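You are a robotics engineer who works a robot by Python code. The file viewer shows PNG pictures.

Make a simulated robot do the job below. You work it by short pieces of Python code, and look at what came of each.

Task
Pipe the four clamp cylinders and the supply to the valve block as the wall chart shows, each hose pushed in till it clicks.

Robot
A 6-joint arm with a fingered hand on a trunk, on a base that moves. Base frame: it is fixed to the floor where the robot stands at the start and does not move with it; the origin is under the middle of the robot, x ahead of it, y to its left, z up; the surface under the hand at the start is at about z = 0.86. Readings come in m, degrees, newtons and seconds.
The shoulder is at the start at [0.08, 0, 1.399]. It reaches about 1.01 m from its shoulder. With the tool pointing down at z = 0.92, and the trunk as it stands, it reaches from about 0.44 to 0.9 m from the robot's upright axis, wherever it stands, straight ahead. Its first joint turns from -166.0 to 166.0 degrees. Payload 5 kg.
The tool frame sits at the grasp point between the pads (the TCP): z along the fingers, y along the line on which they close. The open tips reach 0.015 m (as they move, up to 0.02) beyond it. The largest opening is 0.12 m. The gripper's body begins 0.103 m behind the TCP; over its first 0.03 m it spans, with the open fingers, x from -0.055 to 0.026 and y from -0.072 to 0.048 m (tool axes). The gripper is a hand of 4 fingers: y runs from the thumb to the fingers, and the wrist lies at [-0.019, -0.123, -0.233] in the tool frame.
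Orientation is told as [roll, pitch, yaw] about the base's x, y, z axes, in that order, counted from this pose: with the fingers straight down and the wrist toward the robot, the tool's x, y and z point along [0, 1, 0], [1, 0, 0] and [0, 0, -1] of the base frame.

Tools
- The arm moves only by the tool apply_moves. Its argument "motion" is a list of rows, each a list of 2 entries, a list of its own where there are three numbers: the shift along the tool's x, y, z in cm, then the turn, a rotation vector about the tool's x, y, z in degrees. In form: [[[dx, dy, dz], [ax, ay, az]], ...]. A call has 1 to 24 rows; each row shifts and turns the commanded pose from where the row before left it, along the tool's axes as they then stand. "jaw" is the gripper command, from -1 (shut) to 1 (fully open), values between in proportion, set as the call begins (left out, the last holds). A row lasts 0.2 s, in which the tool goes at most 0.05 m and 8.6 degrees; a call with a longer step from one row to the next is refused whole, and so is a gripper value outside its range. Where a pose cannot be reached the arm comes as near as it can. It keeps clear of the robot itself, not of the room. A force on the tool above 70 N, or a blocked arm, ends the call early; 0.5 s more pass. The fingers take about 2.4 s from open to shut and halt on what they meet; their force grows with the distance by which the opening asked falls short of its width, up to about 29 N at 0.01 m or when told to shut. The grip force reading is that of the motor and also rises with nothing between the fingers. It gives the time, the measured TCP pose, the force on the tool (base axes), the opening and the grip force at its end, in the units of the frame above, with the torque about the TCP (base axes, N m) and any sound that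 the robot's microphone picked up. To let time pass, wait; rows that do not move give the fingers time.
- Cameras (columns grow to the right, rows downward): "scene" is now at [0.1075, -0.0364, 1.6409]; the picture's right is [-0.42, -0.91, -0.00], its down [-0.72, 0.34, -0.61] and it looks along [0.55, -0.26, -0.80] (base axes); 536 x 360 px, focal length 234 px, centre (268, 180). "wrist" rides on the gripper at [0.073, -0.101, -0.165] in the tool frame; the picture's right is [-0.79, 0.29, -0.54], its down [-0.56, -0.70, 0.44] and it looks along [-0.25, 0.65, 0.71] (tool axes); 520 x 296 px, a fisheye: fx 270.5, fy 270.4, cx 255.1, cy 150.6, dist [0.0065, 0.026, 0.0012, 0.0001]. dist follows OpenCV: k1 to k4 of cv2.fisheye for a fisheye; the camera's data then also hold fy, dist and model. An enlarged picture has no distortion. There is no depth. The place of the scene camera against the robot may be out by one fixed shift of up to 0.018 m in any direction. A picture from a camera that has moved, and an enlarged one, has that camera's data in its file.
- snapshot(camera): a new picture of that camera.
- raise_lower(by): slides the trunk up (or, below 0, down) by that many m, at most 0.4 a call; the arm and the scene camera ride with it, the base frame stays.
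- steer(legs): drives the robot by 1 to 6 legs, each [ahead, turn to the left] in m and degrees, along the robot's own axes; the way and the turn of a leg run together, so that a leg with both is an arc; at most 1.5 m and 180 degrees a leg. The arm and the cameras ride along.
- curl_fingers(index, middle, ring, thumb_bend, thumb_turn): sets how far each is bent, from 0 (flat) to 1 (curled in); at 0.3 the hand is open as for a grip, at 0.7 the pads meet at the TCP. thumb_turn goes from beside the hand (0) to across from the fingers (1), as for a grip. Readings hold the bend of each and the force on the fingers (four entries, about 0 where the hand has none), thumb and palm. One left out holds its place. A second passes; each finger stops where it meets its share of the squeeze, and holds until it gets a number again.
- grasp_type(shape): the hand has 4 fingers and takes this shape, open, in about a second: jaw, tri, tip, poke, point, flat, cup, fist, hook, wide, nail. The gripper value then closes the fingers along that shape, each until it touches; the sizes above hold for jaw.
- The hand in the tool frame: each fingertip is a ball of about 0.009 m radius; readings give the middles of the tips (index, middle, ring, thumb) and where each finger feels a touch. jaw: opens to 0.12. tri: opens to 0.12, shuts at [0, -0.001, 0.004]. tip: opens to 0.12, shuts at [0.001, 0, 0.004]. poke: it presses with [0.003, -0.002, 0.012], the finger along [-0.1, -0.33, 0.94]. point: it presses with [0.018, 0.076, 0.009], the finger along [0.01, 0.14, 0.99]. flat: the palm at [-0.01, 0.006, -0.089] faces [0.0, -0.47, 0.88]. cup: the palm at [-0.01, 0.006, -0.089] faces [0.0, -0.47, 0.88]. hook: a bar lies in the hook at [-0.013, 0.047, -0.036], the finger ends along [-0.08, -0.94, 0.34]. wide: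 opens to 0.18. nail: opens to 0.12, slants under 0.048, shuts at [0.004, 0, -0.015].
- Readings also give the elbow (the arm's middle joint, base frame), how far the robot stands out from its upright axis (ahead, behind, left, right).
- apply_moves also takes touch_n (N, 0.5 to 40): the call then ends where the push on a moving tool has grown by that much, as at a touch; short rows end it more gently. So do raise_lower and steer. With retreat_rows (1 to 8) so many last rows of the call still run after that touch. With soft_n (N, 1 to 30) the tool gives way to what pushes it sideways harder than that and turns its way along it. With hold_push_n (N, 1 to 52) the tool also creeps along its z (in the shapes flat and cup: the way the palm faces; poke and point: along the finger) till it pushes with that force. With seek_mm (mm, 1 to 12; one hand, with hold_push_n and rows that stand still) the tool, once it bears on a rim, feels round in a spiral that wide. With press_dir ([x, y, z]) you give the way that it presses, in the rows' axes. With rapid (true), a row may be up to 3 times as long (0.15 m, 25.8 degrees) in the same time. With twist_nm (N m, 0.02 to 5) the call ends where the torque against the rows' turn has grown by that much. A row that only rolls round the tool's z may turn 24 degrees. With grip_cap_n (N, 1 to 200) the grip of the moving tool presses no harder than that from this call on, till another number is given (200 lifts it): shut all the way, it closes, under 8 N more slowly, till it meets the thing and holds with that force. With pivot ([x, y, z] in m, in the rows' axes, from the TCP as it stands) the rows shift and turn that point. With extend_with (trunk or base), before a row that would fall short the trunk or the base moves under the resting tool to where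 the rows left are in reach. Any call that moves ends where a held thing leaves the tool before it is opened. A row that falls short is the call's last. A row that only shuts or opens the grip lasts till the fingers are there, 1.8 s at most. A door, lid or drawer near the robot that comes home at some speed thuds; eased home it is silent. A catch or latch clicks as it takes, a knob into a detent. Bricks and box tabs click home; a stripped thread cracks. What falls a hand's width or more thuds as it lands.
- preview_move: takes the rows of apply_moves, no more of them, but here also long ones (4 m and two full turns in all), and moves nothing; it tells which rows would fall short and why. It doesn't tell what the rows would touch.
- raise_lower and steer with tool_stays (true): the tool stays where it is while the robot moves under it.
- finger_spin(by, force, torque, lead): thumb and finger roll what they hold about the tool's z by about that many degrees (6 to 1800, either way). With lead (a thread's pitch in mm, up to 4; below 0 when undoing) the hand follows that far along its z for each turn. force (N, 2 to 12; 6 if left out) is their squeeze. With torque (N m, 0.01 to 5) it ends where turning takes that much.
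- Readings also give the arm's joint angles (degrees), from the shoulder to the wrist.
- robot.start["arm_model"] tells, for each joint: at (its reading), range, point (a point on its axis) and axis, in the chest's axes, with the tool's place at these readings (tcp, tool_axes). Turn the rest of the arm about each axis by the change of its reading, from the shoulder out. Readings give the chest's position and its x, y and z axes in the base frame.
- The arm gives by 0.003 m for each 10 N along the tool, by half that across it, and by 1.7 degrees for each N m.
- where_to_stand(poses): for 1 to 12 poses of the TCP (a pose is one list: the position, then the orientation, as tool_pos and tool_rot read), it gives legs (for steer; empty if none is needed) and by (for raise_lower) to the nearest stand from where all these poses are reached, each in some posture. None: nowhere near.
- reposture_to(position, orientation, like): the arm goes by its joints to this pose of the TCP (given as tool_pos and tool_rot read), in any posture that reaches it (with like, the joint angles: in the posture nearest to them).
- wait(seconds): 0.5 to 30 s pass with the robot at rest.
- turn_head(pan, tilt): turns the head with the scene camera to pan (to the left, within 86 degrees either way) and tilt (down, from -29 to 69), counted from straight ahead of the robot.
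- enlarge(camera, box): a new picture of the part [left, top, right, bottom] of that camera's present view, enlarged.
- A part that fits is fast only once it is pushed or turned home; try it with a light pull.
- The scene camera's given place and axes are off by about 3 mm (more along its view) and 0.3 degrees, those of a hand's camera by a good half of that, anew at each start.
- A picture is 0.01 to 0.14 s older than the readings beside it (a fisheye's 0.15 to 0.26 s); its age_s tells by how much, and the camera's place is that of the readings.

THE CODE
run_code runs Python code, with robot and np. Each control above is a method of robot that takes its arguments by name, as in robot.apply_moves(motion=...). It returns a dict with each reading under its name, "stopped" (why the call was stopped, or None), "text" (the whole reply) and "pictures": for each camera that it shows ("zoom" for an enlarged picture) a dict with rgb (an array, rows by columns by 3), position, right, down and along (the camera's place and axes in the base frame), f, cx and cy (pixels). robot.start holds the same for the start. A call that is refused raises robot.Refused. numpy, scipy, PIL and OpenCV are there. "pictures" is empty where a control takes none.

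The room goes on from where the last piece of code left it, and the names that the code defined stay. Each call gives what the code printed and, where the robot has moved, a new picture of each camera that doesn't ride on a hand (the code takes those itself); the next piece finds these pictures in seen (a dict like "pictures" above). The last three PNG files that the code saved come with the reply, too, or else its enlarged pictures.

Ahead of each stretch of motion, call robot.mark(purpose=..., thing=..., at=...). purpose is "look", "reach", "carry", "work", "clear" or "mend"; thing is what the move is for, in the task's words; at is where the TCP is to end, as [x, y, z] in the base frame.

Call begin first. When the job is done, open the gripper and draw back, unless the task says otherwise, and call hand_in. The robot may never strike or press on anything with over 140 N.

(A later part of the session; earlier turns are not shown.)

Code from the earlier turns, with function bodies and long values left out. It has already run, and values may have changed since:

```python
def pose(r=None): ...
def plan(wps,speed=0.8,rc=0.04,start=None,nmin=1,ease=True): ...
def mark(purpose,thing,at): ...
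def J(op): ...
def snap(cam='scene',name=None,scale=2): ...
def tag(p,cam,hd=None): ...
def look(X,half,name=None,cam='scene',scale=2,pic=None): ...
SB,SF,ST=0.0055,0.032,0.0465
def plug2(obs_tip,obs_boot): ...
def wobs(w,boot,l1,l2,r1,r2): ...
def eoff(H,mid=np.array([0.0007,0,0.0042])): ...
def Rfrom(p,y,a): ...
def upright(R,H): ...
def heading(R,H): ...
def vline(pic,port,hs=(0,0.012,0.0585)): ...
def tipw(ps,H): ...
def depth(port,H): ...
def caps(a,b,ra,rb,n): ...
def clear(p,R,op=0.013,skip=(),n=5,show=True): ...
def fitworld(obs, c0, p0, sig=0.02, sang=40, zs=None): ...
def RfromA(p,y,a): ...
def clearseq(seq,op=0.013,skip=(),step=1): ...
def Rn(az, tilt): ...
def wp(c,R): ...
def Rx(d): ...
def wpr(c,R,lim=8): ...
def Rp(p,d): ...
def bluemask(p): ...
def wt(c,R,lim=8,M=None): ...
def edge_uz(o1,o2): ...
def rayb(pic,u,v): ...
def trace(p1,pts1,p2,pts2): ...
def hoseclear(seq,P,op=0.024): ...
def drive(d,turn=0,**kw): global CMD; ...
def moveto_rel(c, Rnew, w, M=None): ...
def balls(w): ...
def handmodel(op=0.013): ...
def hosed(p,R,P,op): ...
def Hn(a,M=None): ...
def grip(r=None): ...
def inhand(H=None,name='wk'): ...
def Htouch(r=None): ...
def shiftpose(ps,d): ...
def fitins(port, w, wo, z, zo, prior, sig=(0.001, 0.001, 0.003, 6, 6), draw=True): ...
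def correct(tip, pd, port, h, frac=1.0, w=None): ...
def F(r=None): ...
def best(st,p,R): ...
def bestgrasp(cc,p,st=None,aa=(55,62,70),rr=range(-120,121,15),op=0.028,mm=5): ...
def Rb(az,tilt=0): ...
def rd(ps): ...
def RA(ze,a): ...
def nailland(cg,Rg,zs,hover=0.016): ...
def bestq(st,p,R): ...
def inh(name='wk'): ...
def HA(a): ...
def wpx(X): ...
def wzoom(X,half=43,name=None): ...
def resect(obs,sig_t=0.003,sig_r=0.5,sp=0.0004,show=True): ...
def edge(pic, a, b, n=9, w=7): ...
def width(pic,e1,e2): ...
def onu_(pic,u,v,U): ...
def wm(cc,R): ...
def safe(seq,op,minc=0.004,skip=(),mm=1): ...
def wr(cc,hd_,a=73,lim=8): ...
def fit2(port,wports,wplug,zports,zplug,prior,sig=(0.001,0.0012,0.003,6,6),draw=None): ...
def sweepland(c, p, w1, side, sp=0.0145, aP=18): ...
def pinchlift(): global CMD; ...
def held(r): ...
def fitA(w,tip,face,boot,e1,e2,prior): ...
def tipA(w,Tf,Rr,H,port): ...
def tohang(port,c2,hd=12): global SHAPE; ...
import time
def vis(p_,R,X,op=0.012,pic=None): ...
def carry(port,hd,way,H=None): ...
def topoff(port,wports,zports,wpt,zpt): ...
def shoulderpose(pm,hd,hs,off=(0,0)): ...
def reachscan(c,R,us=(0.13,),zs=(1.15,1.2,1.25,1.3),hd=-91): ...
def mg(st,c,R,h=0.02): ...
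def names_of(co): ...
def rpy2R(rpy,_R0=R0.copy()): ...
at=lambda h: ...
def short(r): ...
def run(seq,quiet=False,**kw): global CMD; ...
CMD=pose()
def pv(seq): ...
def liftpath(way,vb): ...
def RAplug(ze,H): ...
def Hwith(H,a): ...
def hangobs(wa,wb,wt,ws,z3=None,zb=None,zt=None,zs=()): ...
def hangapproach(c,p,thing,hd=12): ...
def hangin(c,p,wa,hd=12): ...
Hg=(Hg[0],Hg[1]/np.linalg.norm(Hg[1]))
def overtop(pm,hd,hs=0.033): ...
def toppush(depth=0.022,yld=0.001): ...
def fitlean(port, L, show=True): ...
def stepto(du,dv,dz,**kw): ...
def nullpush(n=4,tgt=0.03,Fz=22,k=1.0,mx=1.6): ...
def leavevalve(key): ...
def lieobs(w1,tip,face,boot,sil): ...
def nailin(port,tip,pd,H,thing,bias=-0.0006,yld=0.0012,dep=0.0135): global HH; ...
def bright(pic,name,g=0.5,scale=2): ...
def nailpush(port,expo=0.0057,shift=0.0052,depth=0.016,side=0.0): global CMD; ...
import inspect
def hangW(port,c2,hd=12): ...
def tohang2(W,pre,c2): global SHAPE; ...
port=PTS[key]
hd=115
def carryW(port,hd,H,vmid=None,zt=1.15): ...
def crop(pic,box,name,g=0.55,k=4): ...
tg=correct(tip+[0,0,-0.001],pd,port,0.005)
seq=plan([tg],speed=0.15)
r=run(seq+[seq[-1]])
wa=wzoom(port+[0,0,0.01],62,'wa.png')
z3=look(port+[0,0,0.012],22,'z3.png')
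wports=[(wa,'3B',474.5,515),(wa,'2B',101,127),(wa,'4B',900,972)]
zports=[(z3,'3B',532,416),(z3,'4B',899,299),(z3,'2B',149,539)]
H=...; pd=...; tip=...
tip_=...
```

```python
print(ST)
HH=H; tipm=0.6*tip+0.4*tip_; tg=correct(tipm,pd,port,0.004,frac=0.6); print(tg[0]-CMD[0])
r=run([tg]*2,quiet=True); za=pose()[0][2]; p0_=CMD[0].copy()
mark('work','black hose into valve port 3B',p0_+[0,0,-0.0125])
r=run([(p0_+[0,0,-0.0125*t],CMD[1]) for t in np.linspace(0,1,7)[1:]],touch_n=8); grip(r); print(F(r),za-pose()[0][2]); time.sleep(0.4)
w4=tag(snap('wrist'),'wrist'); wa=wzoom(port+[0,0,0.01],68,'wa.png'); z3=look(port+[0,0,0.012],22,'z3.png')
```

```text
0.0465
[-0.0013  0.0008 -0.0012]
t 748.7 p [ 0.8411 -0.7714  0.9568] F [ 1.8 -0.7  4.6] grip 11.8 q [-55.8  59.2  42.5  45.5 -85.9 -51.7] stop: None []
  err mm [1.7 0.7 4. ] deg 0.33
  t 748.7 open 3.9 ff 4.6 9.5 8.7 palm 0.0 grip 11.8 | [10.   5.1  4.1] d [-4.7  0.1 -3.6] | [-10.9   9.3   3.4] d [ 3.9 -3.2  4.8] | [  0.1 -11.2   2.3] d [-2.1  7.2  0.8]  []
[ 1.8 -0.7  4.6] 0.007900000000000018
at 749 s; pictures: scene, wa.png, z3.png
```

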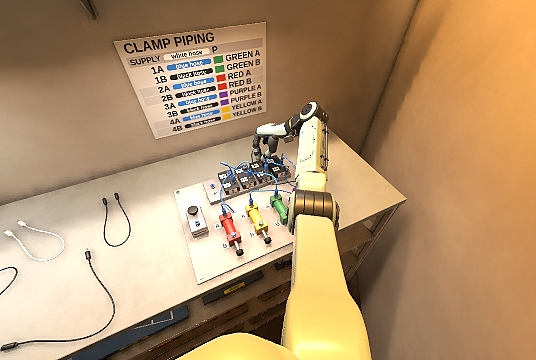

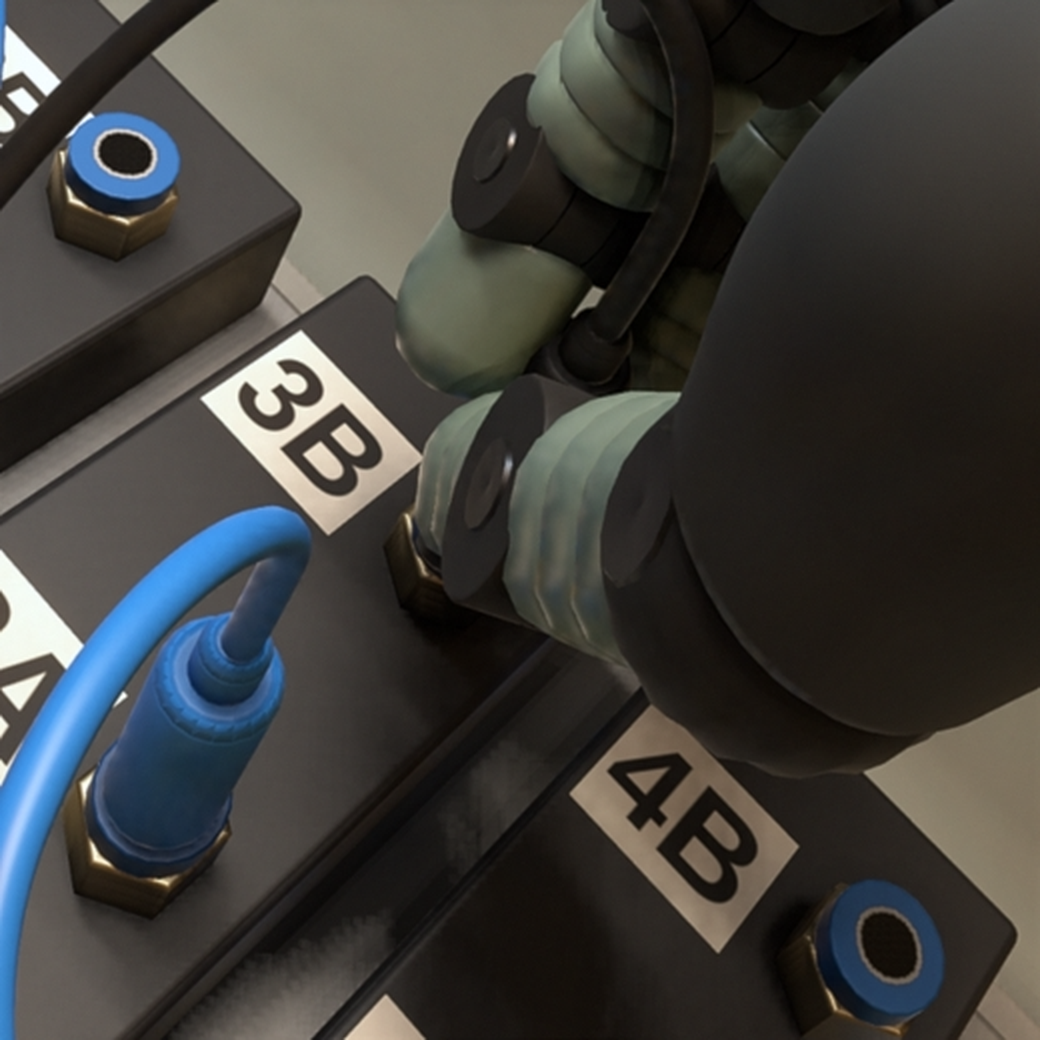

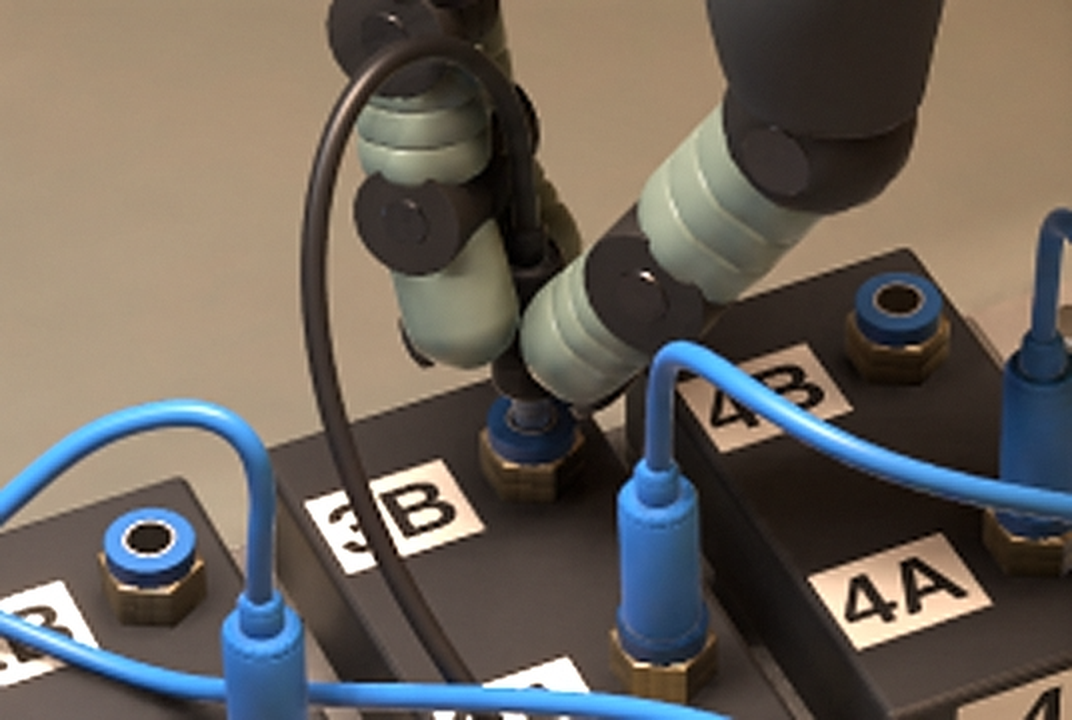

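```python
za=pose()[0][2]; tg=(CMD[0]+[0.0013,-0.0005,-0.0008],CMD[1]); r=run([tg]*3); grip(r); print(F(r),za-pose()[0][2]); time.sleep(0.4)
w4=tag(snap('wrist'),'wrist'); wa=wzoom(port+[0,0,0.01],68,'wa.png'); z3=look(port+[0,0,0.012],22,'z3.png'); crop(z3,(450,200,620,480),'cz.png',k=3)
```

```text
t 749.4 p [ 0.8402 -0.7718  0.9549] F [ 0.4 -0.2  2.5] grip 11.7 q [-55.8  59.5  41.7  45.5 -85.7 -51.9] stop: None []
  err mm [-0.5  0.7  2.9] deg 0.23
  t 749.4 open 3.9 ff 4.3 8.4 8.8 palm 0.0 grip 11.7 | [10.   5.1  4.1] d [-4.7 -0.1 -3.4] | [-10.9   9.3   3.4] d [ 3.8 -3.6  3.6] | [  0.1 -11.2   2.3] d [-3.   7.2  0.7]  []
[ 0.7 -0.1  2.8] 0.0019000000000000128
at 749 s; pictures: scene, wa.png, z3.png, cz.png
```

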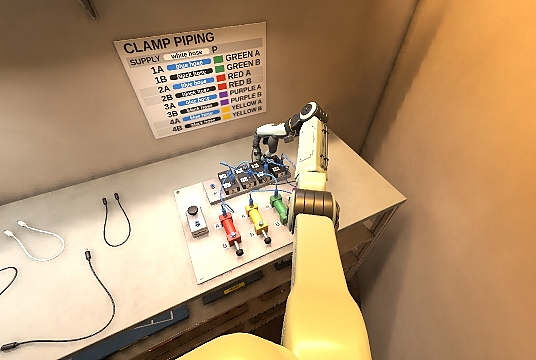

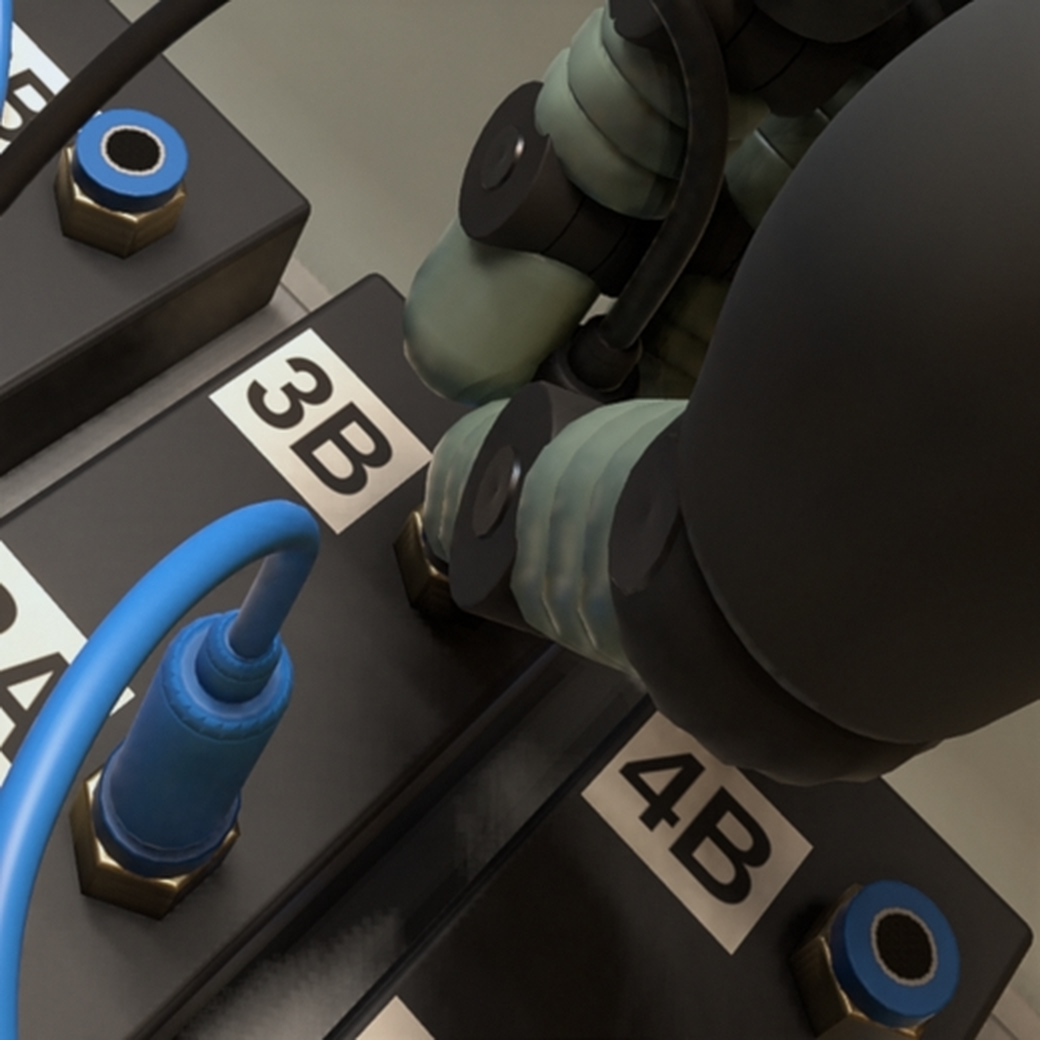

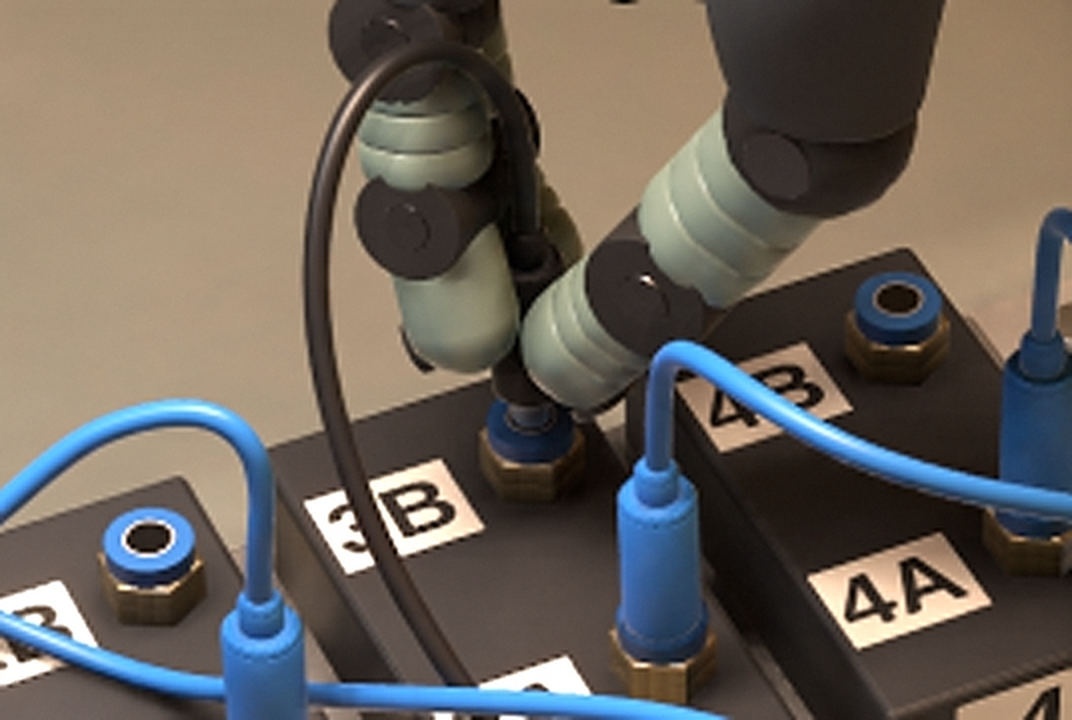

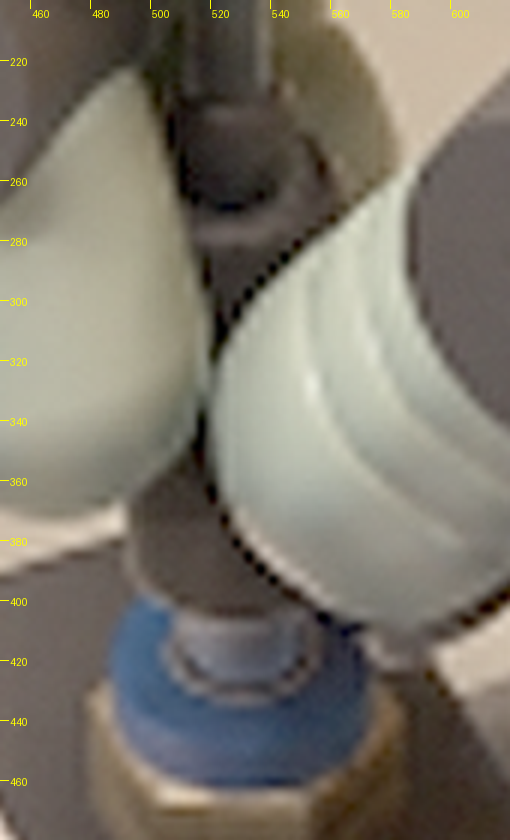

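```python
Tw0,_=resect(wports); Tw,Rw=resect([(wa,'2B',133,150),(wa,'4B',904,947)])
print(port-(Tw0(port)-port),port-(Tw(port)-port)); P_,R_=pose(); print(P_+R_@H[0])
pm=port-((Tw(port)+Tw0(port))/2-port)
r=overtop(pm,hd,0.033); grip(r)
w4=tag(snap('wrist'),'wrist'); wa=wzoom(port+[0,0,0.025],50,'wa.png'); z3=look(port+[0,0,0.022],22,'z3.png')
```

```text
cam shift mm [ 1.1 -2.   1.6] sd [1.6 1.7 1.3] rot deg [-0.19 -0.21 -0.1 ] res [0.3 0.2 0.2]
cam shift mm [ 0.7 -0.8  0.9] sd [1.5 1.7 1.3] rot deg [-0.16 -0.12  0.07] res [0.  0.1]
[ 0.8434 -0.7707  0.924 ] [ 0.8442 -0.7725  0.9249]
[ 0.8437 -0.7709  0.9478]
{'n': 8, 'margin': 25.5, 'err': 0.0, 'step': 2.5, 'elbowz': 1.113, 'wristz': 1.205, 'wall': 0.362, 'q': array([-60.6,  57.6,  54.6,  30.1, -89.5, -47.1])}
  min clearance 10 mm ttip-3Aplug at row 0 of 8
  t 750.5 open 25.6 ff 0.0 0.0 0.0 palm 0.0 grip 0.1 | [10.6 21.8  6. ] | [-10.7  21.4   3.7] | [ -0.2 -23.5   4.7]  []
t 752.4 p [ 0.8481 -0.7681  0.9721] F [-0.5  0.1  0.3] grip 0.1 q [-60.7  57.3  54.9  30.1 -89.3 -46.9] stop: None []
  err mm [ 0.8  1.  -0.9] deg 0.26
  t 752.4 open 26.0 ff 0.1 0.0 0.0 palm 0.0 grip 0.1 | [10.6 21.8  6. ] | [-10.7  21.4   3.7] | [  0.6 -22.8   4.3]  []
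at 752 s; pictures: scene, wa.png, z3.png
```

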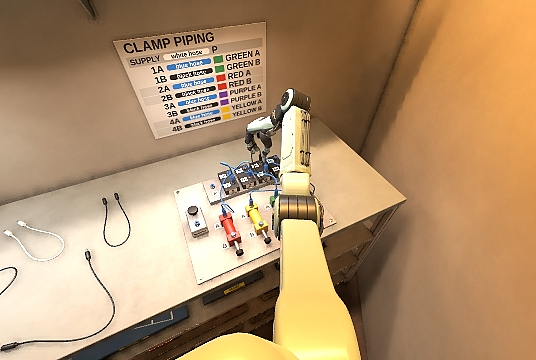

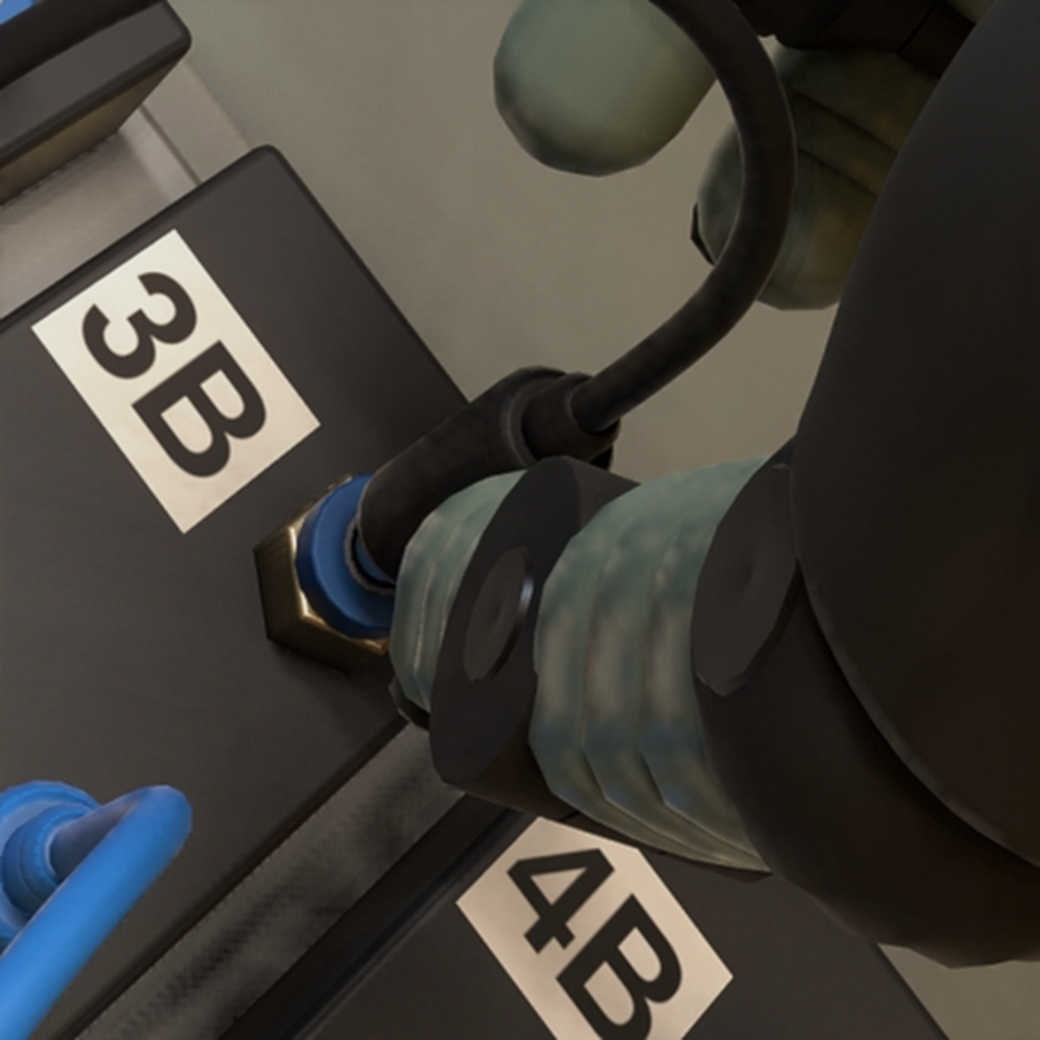

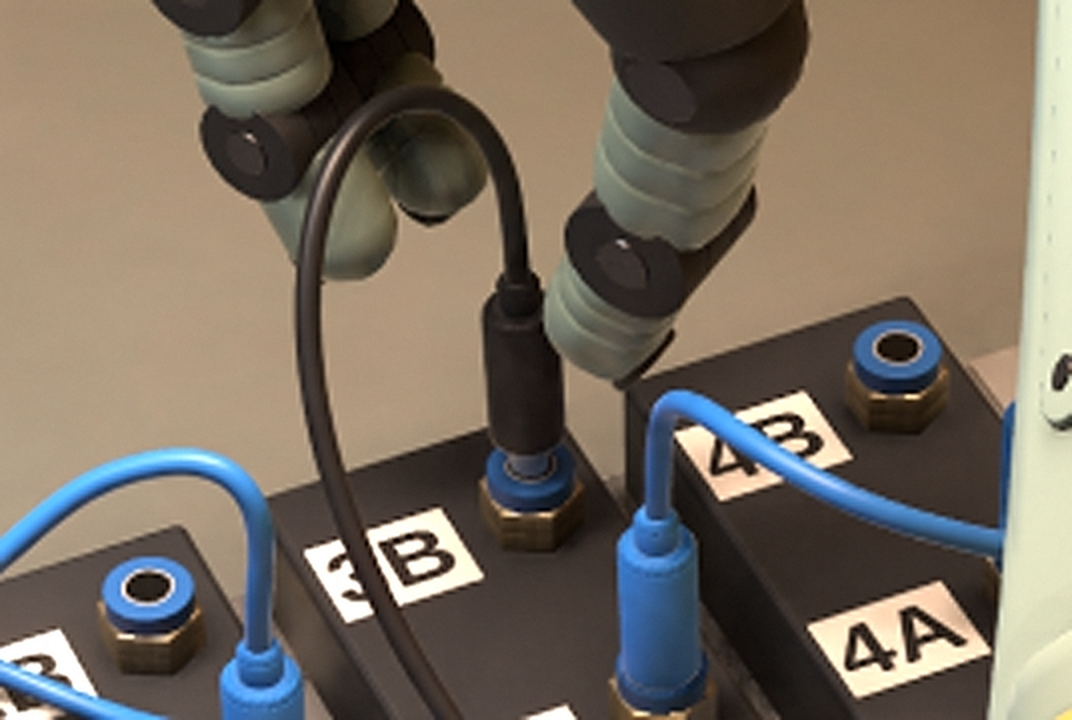

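```python
def toppush2(depth=0.020,yld=0.005,d0=0.0065):
    r=run([CMD]*4,jaw=-1,grip_cap_n=5,quiet=True); grip(r)
    p2=CMD[0].copy(); za=pose()[0][2]; yy=CMD[1][:,1].copy(); yy[2]=0
    r=run([(p2+[0,0,-d]-yy*yld*max(0,(d-d0)/(depth-d0)),CMD[1]) for d in np.linspace(0,depth,11)[1:]],touch_n=24); grip(r); print(F(r),'descended',za-pose()[0][2]); return r
mark('work','black hose into valve port 3B',CMD[0]+[0,0,-0.02])
r=toppush2(); time.sleep(0.3); z3=look(port+[0,0,0.022],22,'z3.png')
```

```text
t 754.5 open 0.0 ff 0.0 0.1 0.1 palm 0.0 grip 4.9 | [10.8  4.   5.1] | [-11.7   2.3   4.3] | [-0.2 -6.1  4.5]  []
t 757.0 p [ 0.8435 -0.7716  0.9673] F [-3.  -3.5 21.2] grip 5.6 q [-60.4  56.5  55.2  30.  -88.6 -47.7] stop: None []
  err mm [ 0.7 -0.5 14.3] deg 0.87
  t 757.0 open 0.0 ff 0.1 6.9 20.6 palm 0.0 grip 5.6 | [12.1  4.8  6.5] | [-12.4   2.6   3.4] d [6.3 0.  6.3] | [-0.1 -4.8  3.8] d [0.4 4.9 4.1]  []
[-3.  -3.5 21.2] descended 0.005699999999999927
at 757 s; pictures: scene, z3.png
```

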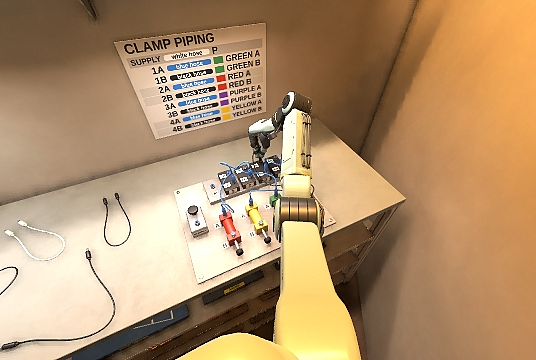

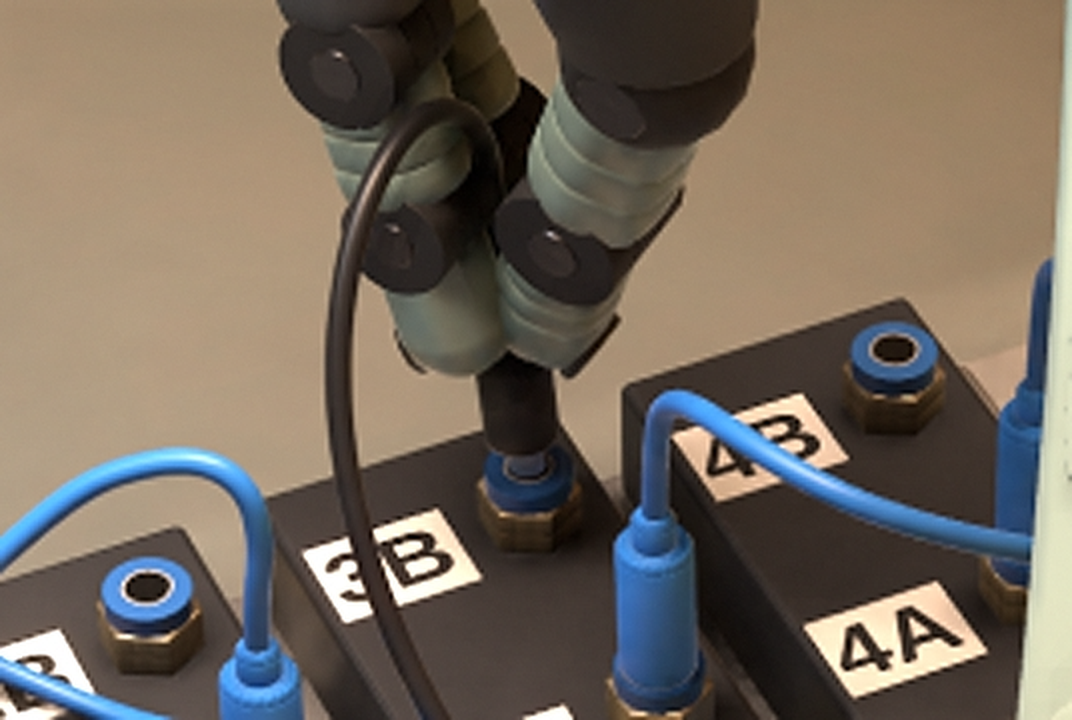

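```python
r=nullpush(3); time.sleep(0.3); z3=look(port+[0,0,0.022],22,'z3.png')
```

```text
t 757.7 open 0.0 ff 7.5 6.9 18.2 palm 0.1 grip 5.0 | [11.2  5.   4.3] d [-5.1 -2.   2.3] | [-12.4   2.6   3.4] d [6.4 2.6 5.2] | [-0.1 -4.8  3.8] d [0.3 4.6 2.7]  []
   step 1.6 0.6 F [-3.1 -1.9 20.6] p [ 0.8434 -0.7724  0.9663]
  t 758.3 open 0.0 ff 8.1 7.2 15.4 palm 0.1 grip 4.8 | [12.1  3.7  5. ] d [-5.5  1.2  2.4] | [-12.4   2.6   3.4] d [6.3 2.4 4.3] | [-0.4 -3.3  3.5] d [0.4 5.  3.4]  []
   step 1.6 1.0 F [-4.2 -1.6 19.4] p [ 0.8417 -0.7718  0.9641]
  t 759.1 open 0.0 ff 11.5 14.2 0.1 palm 0.0 grip 4.7 | [11.1  1.3  5.4] d [-5.8  2.8 -1.4] | [-11.5  -0.3   2.1] d [5.9 5.2 1.9] | [-0.8 -6.5  4.2]  []
   step 1.6 1.8 F [-4.5 -2.7 16.5] p [ 0.8411 -0.7749  0.9596]
at 759 s; pictures: scene, z3.png
```

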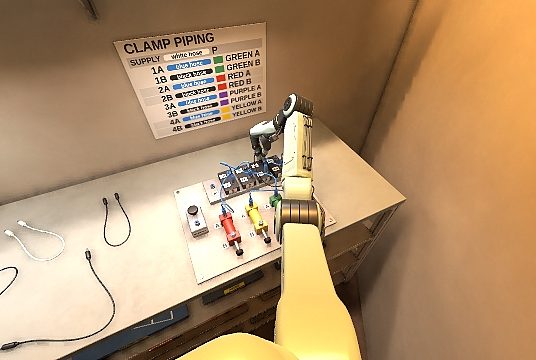

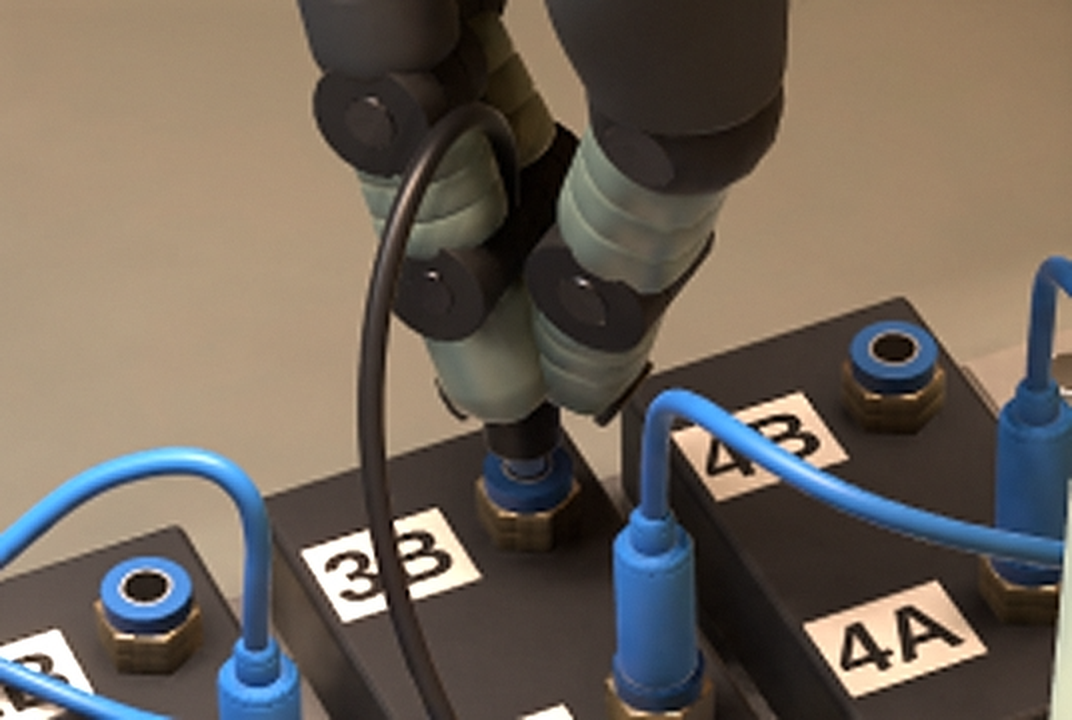

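```python
mark('mend','black hose into valve port 3B',port+[0,0,0.048])
R=CMD[1]; yy=R[:,1].copy(); pa=pose()[0]; p1=np.array([CMD[0][0],CMD[0][1],pa[2]])
top=pm+[0,0,0.0445]-R@np.array([-0.001,-0.0062,0.004])
r=run([(p1+[0,0,-0.004],R),(p1-yy*0.002,R),(p1-yy*0.003+[0,0,0.004],R),(p1-yy*0.003+[0,0,0.010],R),(p1-yy*0.002+[0,0,0.016],R)]); grip(r)
time.sleep(0.3); w4=tag(snap('wrist'),'wrist'); wa=wzoom(port+[0,0,0.025],50,'wa.png'); z3=look(port+[0,0,0.022],22,'z3.png'); print(top-CMD[0])
```

```text
t 760.5 p [ 0.8376 -0.7738  0.9744] F [-0.7  0.4 -0.3] grip 3.5 q [-60.   56.6  57.3  30.  -91.3 -46.7] stop: None []
  err mm [ 0.6  0.9 -1.2] deg 0.38
  t 760.5 open 0.0 ff 0.0 0.1 0.0 palm 0.1 grip 3.5 | [10.5  4.1  4.7] | [-12.4   3.8   4.3] | [-0.2 -3.5  3.9]  []
[ 0.0121  0.0064 -0.0026]
at 760 s; pictures: scene, wa.png, z3.png
```

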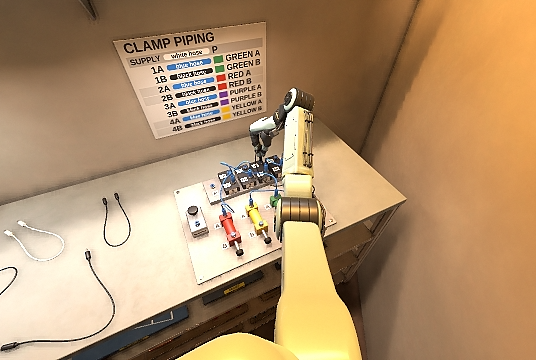

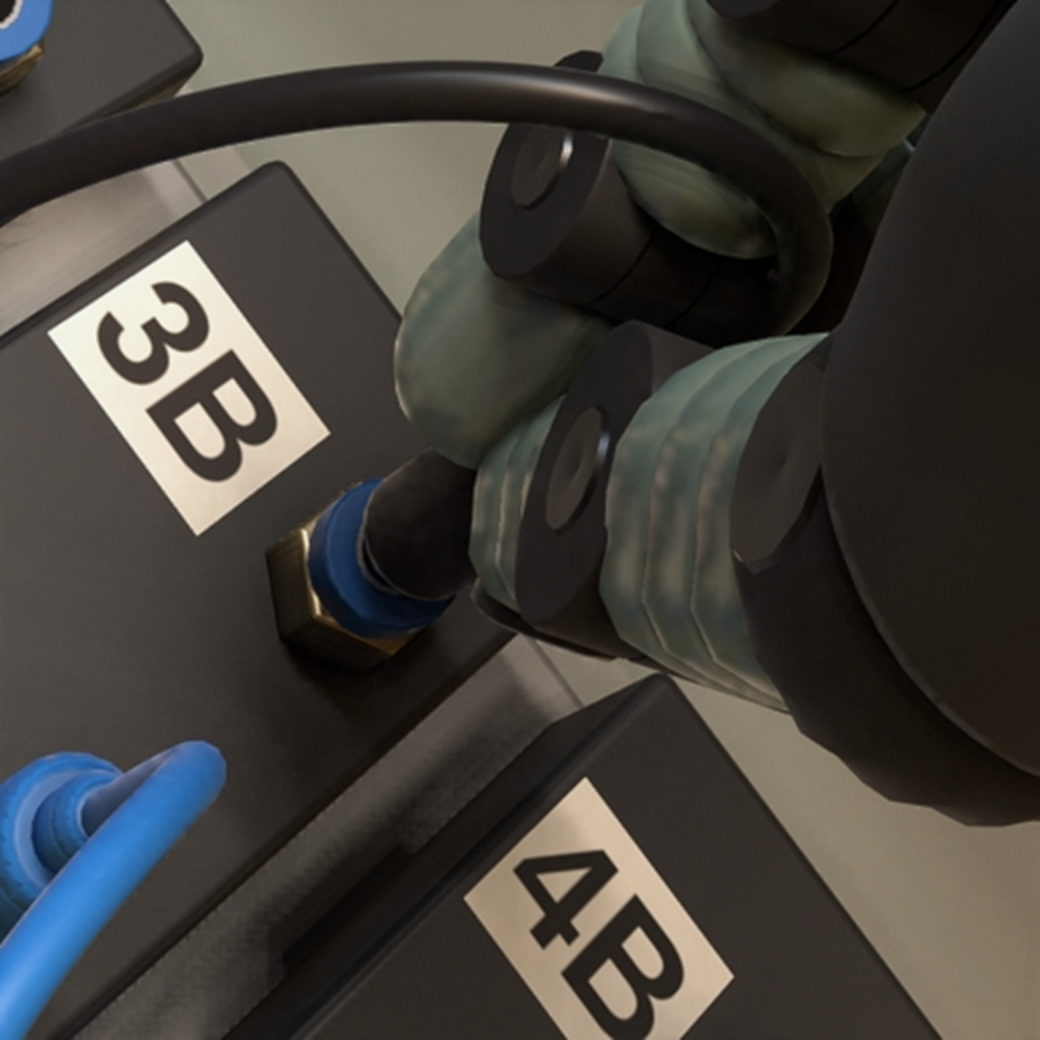

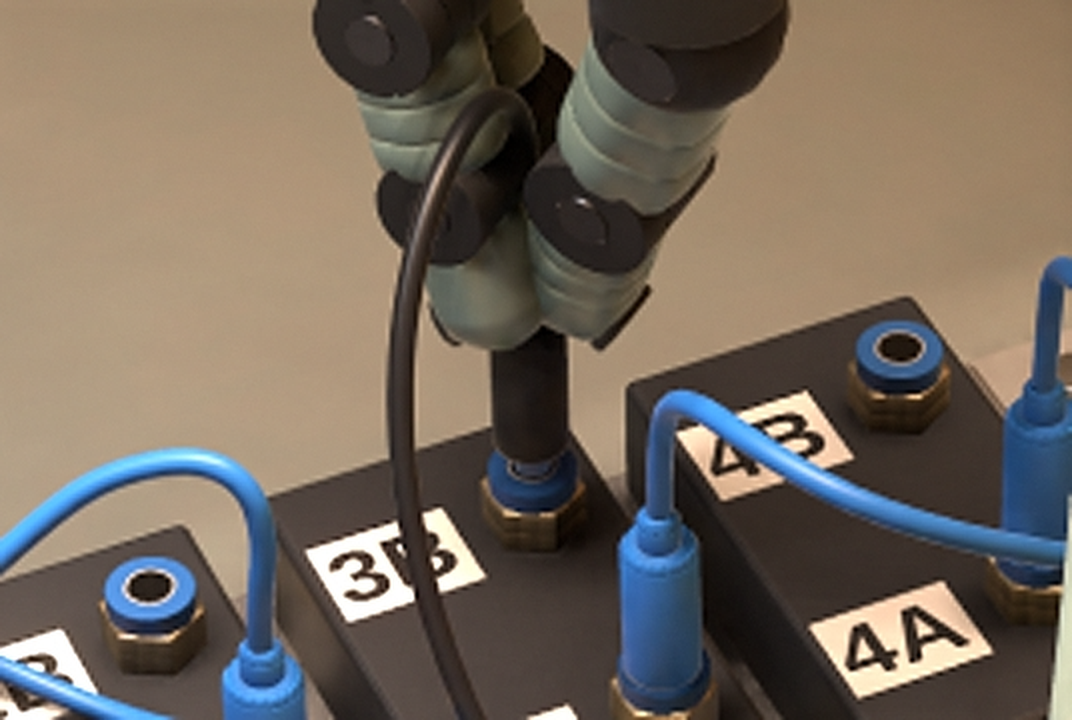

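```python
top=pm+[0,0,0.0445]-R@np.array([-0.0005,-0.0048,0.004])
mark('work','black hose into valve port 3B',top+[0,0,-0.012])
seq=plan([(top+[0,0,0.001],R)],speed=0.15); r=run(seq,quiet=True); grip(r)
r=run([(top+[0,0,-d],R) for d in (0.001,0.003,0.005,0.007,0.008)]); grip(r); print(F(r))
time.sleep(0.3); z3=look(port+[0,0,0.022],22,'z3.png')
```

```text
t 761.3 open 0.0 ff 0.0 0.0 0.1 palm 0.1 grip 3.3 | [10.5  4.1  4.7] | [-12.4   3.8   4.3] | [-0.1 -4.8  3.3]  []
t 762.5 p [ 0.8491 -0.7685  0.9718] F [-2.8 -1.2 10.3] grip 4.6 q [-60.8  57.6  54.   29.8 -88.7 -47.4] stop: None []
  err mm [1.1 0.7 6.8] deg 0.42
  t 762.5 open 0.0 ff 0.0 0.0 0.2 palm 0.0 grip 4.6 | [10.5  2.4  5.4] | [-12.4   3.8   4.3] | [ 0.2 -4.3  4.2]  []
[-2.8 -1.2 10.3]
at 763 s; pictures: scene, z3.png
```

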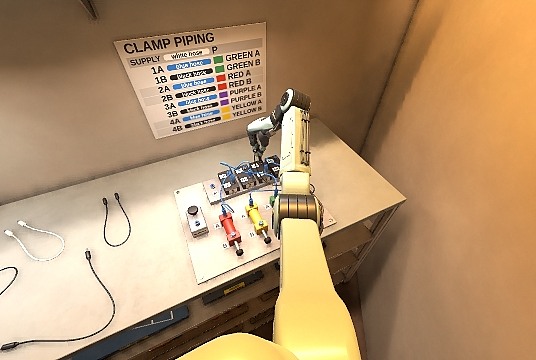

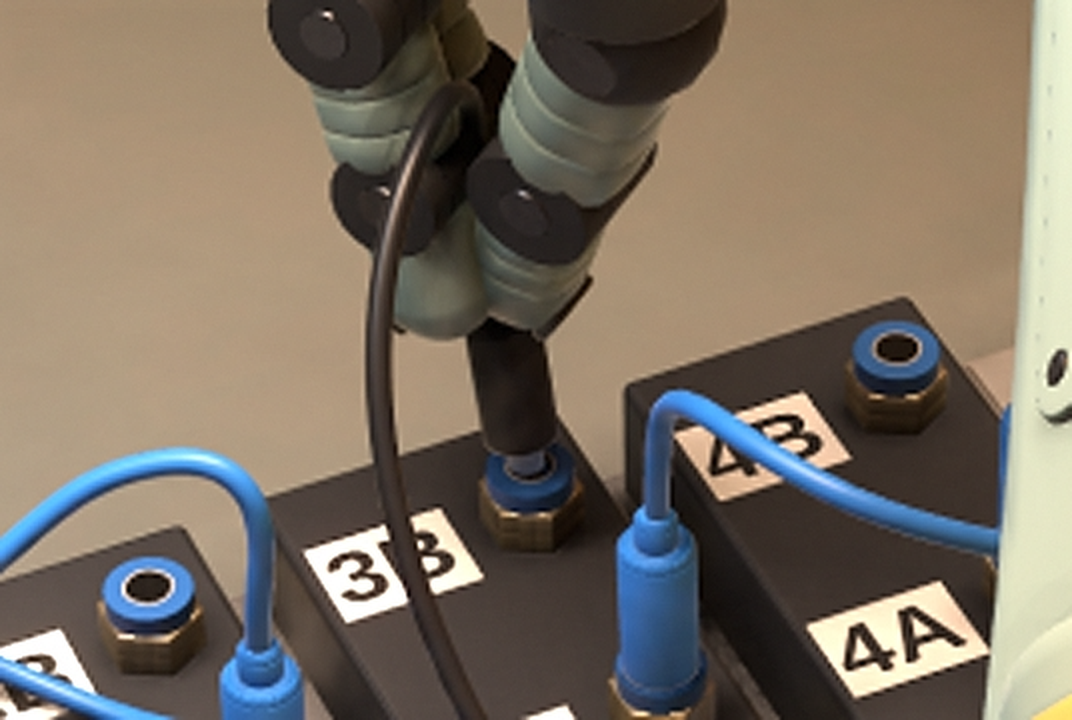

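```python
f=F(); fl=np.array([f[0],f[1],0]); fl/=np.linalg.norm(fl); p2=CMD[0].copy()
r=run([(p2+fl*0.0018,R),(p2+fl*0.0036+[0,0,-0.001],R),(p2+fl*0.0036+[0,0,-0.001],R)]); grip(r); print(F(r))
time.sleep(0.3); z3=look(port+[0,0,0.022],22,'z3.png')
```

```text
t 765.0 p [ 0.8456 -0.7701  0.9693] F [-1.8 -1.5  9.2] grip 5.5 q [-60.6  57.1  54.6  29.8 -89.  -47.4] stop: None []
  err mm [0.9 0.6 5.3] deg 0.42
  t 765.0 open 0.0 ff 0.0 0.1 0.0 palm 0.1 grip 5.5 | [10.5  2.4  5.4] | [-12.    2.5   4.3] | [ 0.2 -4.3  4.2]  []
[-1.8 -1.5  9.2]
at 765 s; pictures: scene, z3.png
```

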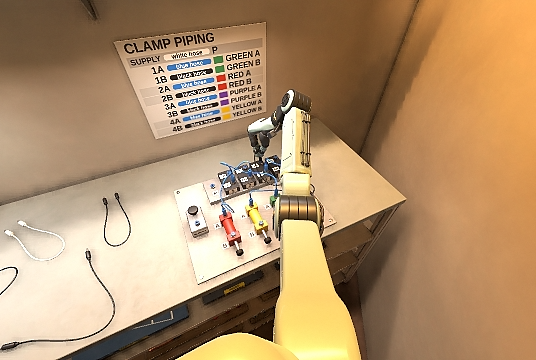

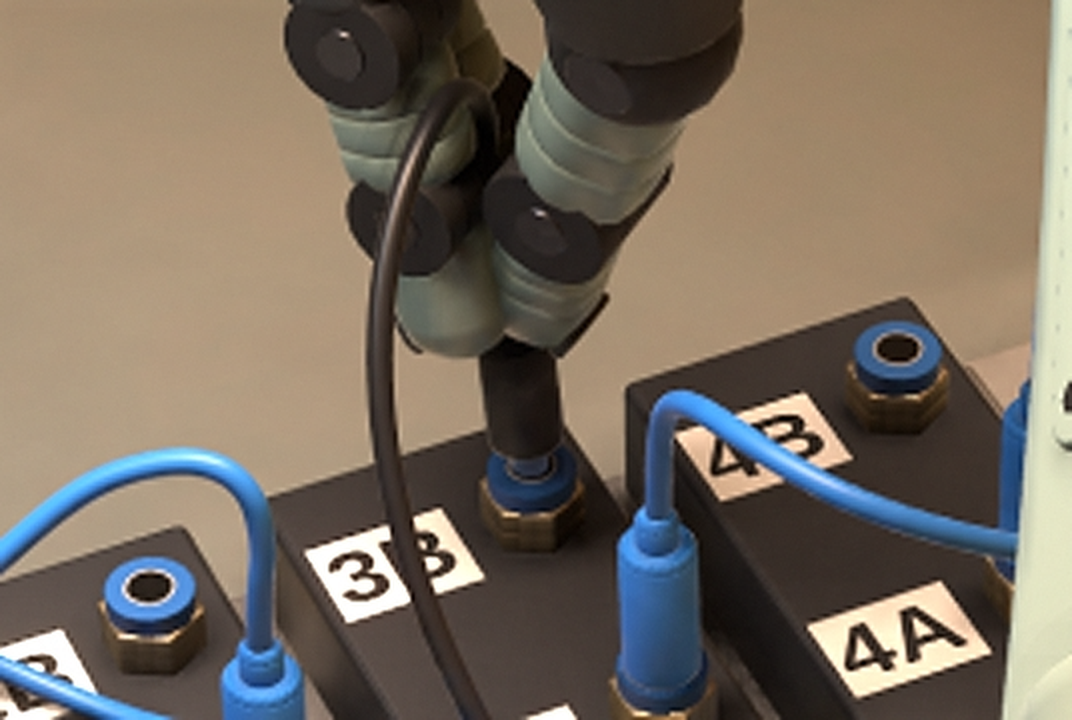

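```python
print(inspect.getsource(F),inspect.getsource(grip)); print(r['text'][:900])
w4=tag(snap('wrist'),'wrist'); wa=wzoom(port+[0,0,0.025],40,'wa.png'); bright(wa,'wa.png',0.5)
```

```text
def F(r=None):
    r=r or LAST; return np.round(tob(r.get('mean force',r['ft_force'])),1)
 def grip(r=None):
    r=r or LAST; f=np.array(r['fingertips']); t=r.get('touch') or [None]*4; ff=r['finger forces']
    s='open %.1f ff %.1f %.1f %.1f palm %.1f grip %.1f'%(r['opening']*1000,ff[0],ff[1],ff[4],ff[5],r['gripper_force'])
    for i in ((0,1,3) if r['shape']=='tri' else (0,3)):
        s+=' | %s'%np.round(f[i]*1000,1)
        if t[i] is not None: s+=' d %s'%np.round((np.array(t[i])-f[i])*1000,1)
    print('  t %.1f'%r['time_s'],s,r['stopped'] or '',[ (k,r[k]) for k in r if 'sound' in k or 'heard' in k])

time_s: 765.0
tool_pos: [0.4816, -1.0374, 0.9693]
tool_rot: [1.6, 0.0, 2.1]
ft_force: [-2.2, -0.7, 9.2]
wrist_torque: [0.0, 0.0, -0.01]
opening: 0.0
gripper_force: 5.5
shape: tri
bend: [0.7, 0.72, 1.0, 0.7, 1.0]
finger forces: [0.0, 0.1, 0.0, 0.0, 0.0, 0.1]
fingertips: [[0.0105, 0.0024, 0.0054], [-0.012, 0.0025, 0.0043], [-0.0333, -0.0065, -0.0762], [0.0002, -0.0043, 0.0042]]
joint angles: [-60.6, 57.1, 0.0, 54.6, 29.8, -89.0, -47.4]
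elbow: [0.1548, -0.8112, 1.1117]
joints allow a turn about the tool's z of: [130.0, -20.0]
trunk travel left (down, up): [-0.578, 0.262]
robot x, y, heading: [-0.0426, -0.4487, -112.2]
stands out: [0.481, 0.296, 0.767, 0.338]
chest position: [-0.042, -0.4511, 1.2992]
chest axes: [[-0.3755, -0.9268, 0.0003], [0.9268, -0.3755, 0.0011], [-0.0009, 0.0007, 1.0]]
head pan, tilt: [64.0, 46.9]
at 765 s; pictures: wa.png
```

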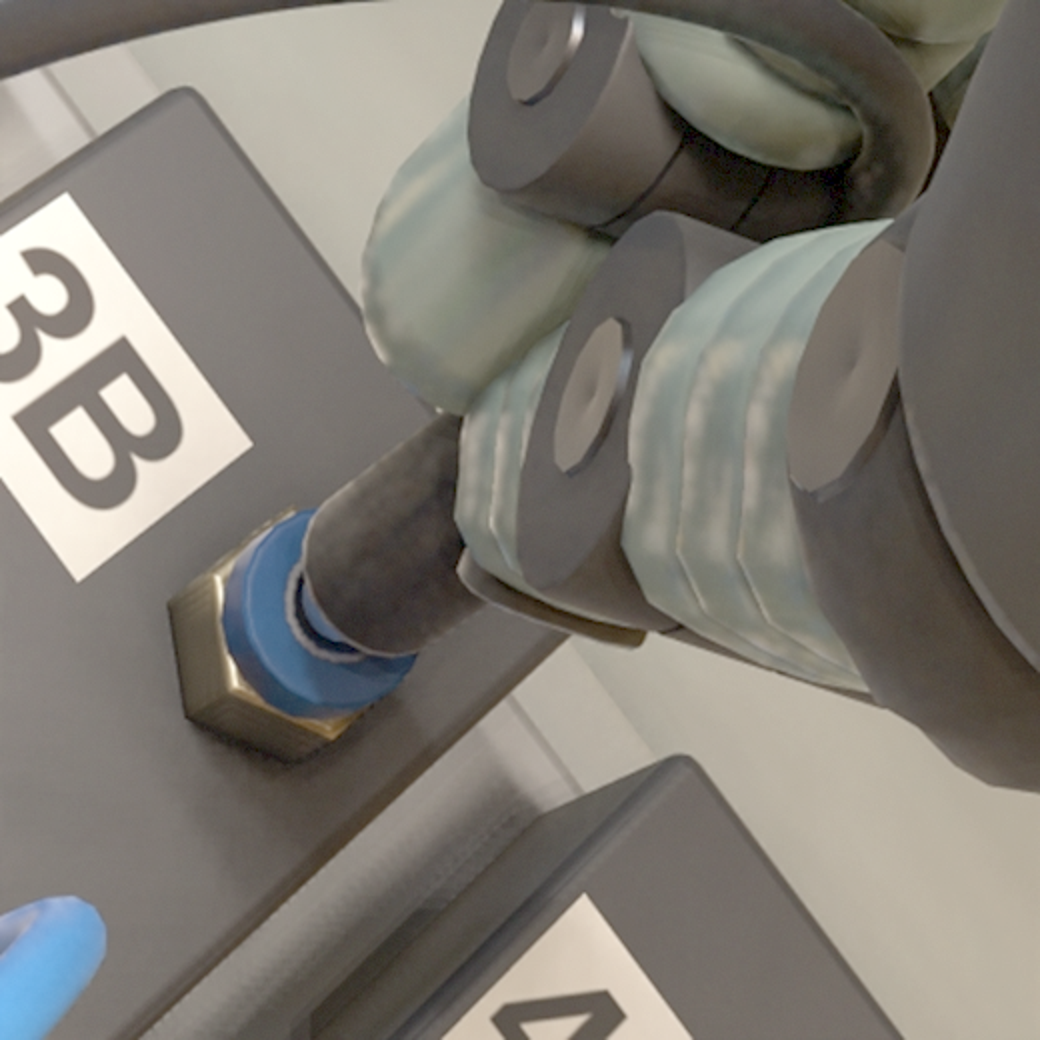

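```python
G3=np.array([-0.0007,0.0015,0.0042])
pa=pose()[0]; t3=pm+[0,0,0.046]-R@G3; print(t3-pa, J(0.001))
r=run([(np.array([CMD[0][0],CMD[0][1],pa[2]+0.001]),R),(t3,R),(t3,R),(t3,R),(t3,R)],jaw=J(0.001),grip_cap_n=25); grip(r)
time.sleep(0.3); z3=look(port+[0,0,0.022],22,'z3.png')
```

```text
[-0.0034 -0.0017  0.0054] -0.9833333333333333
t 766.5 p [ 0.8426 -0.7718  0.9739] F [-2.6 -0.5 -3. ] grip 24.7 q [-60.4  57.2  55.7  29.8 -90.4 -46.9] stop: None []
  err mm [ 0.3 -0.1 -0.8] deg 0.50
  t 766.5 open 0.0 ff 0.0 0.0 0.0 palm 0.1 grip 24.7 | [13.  -4.2  3. ] | [-14.5  -2.1   1.1] | [-1.   1.4  1.3]  []
at 767 s; pictures: scene, z3.png
```

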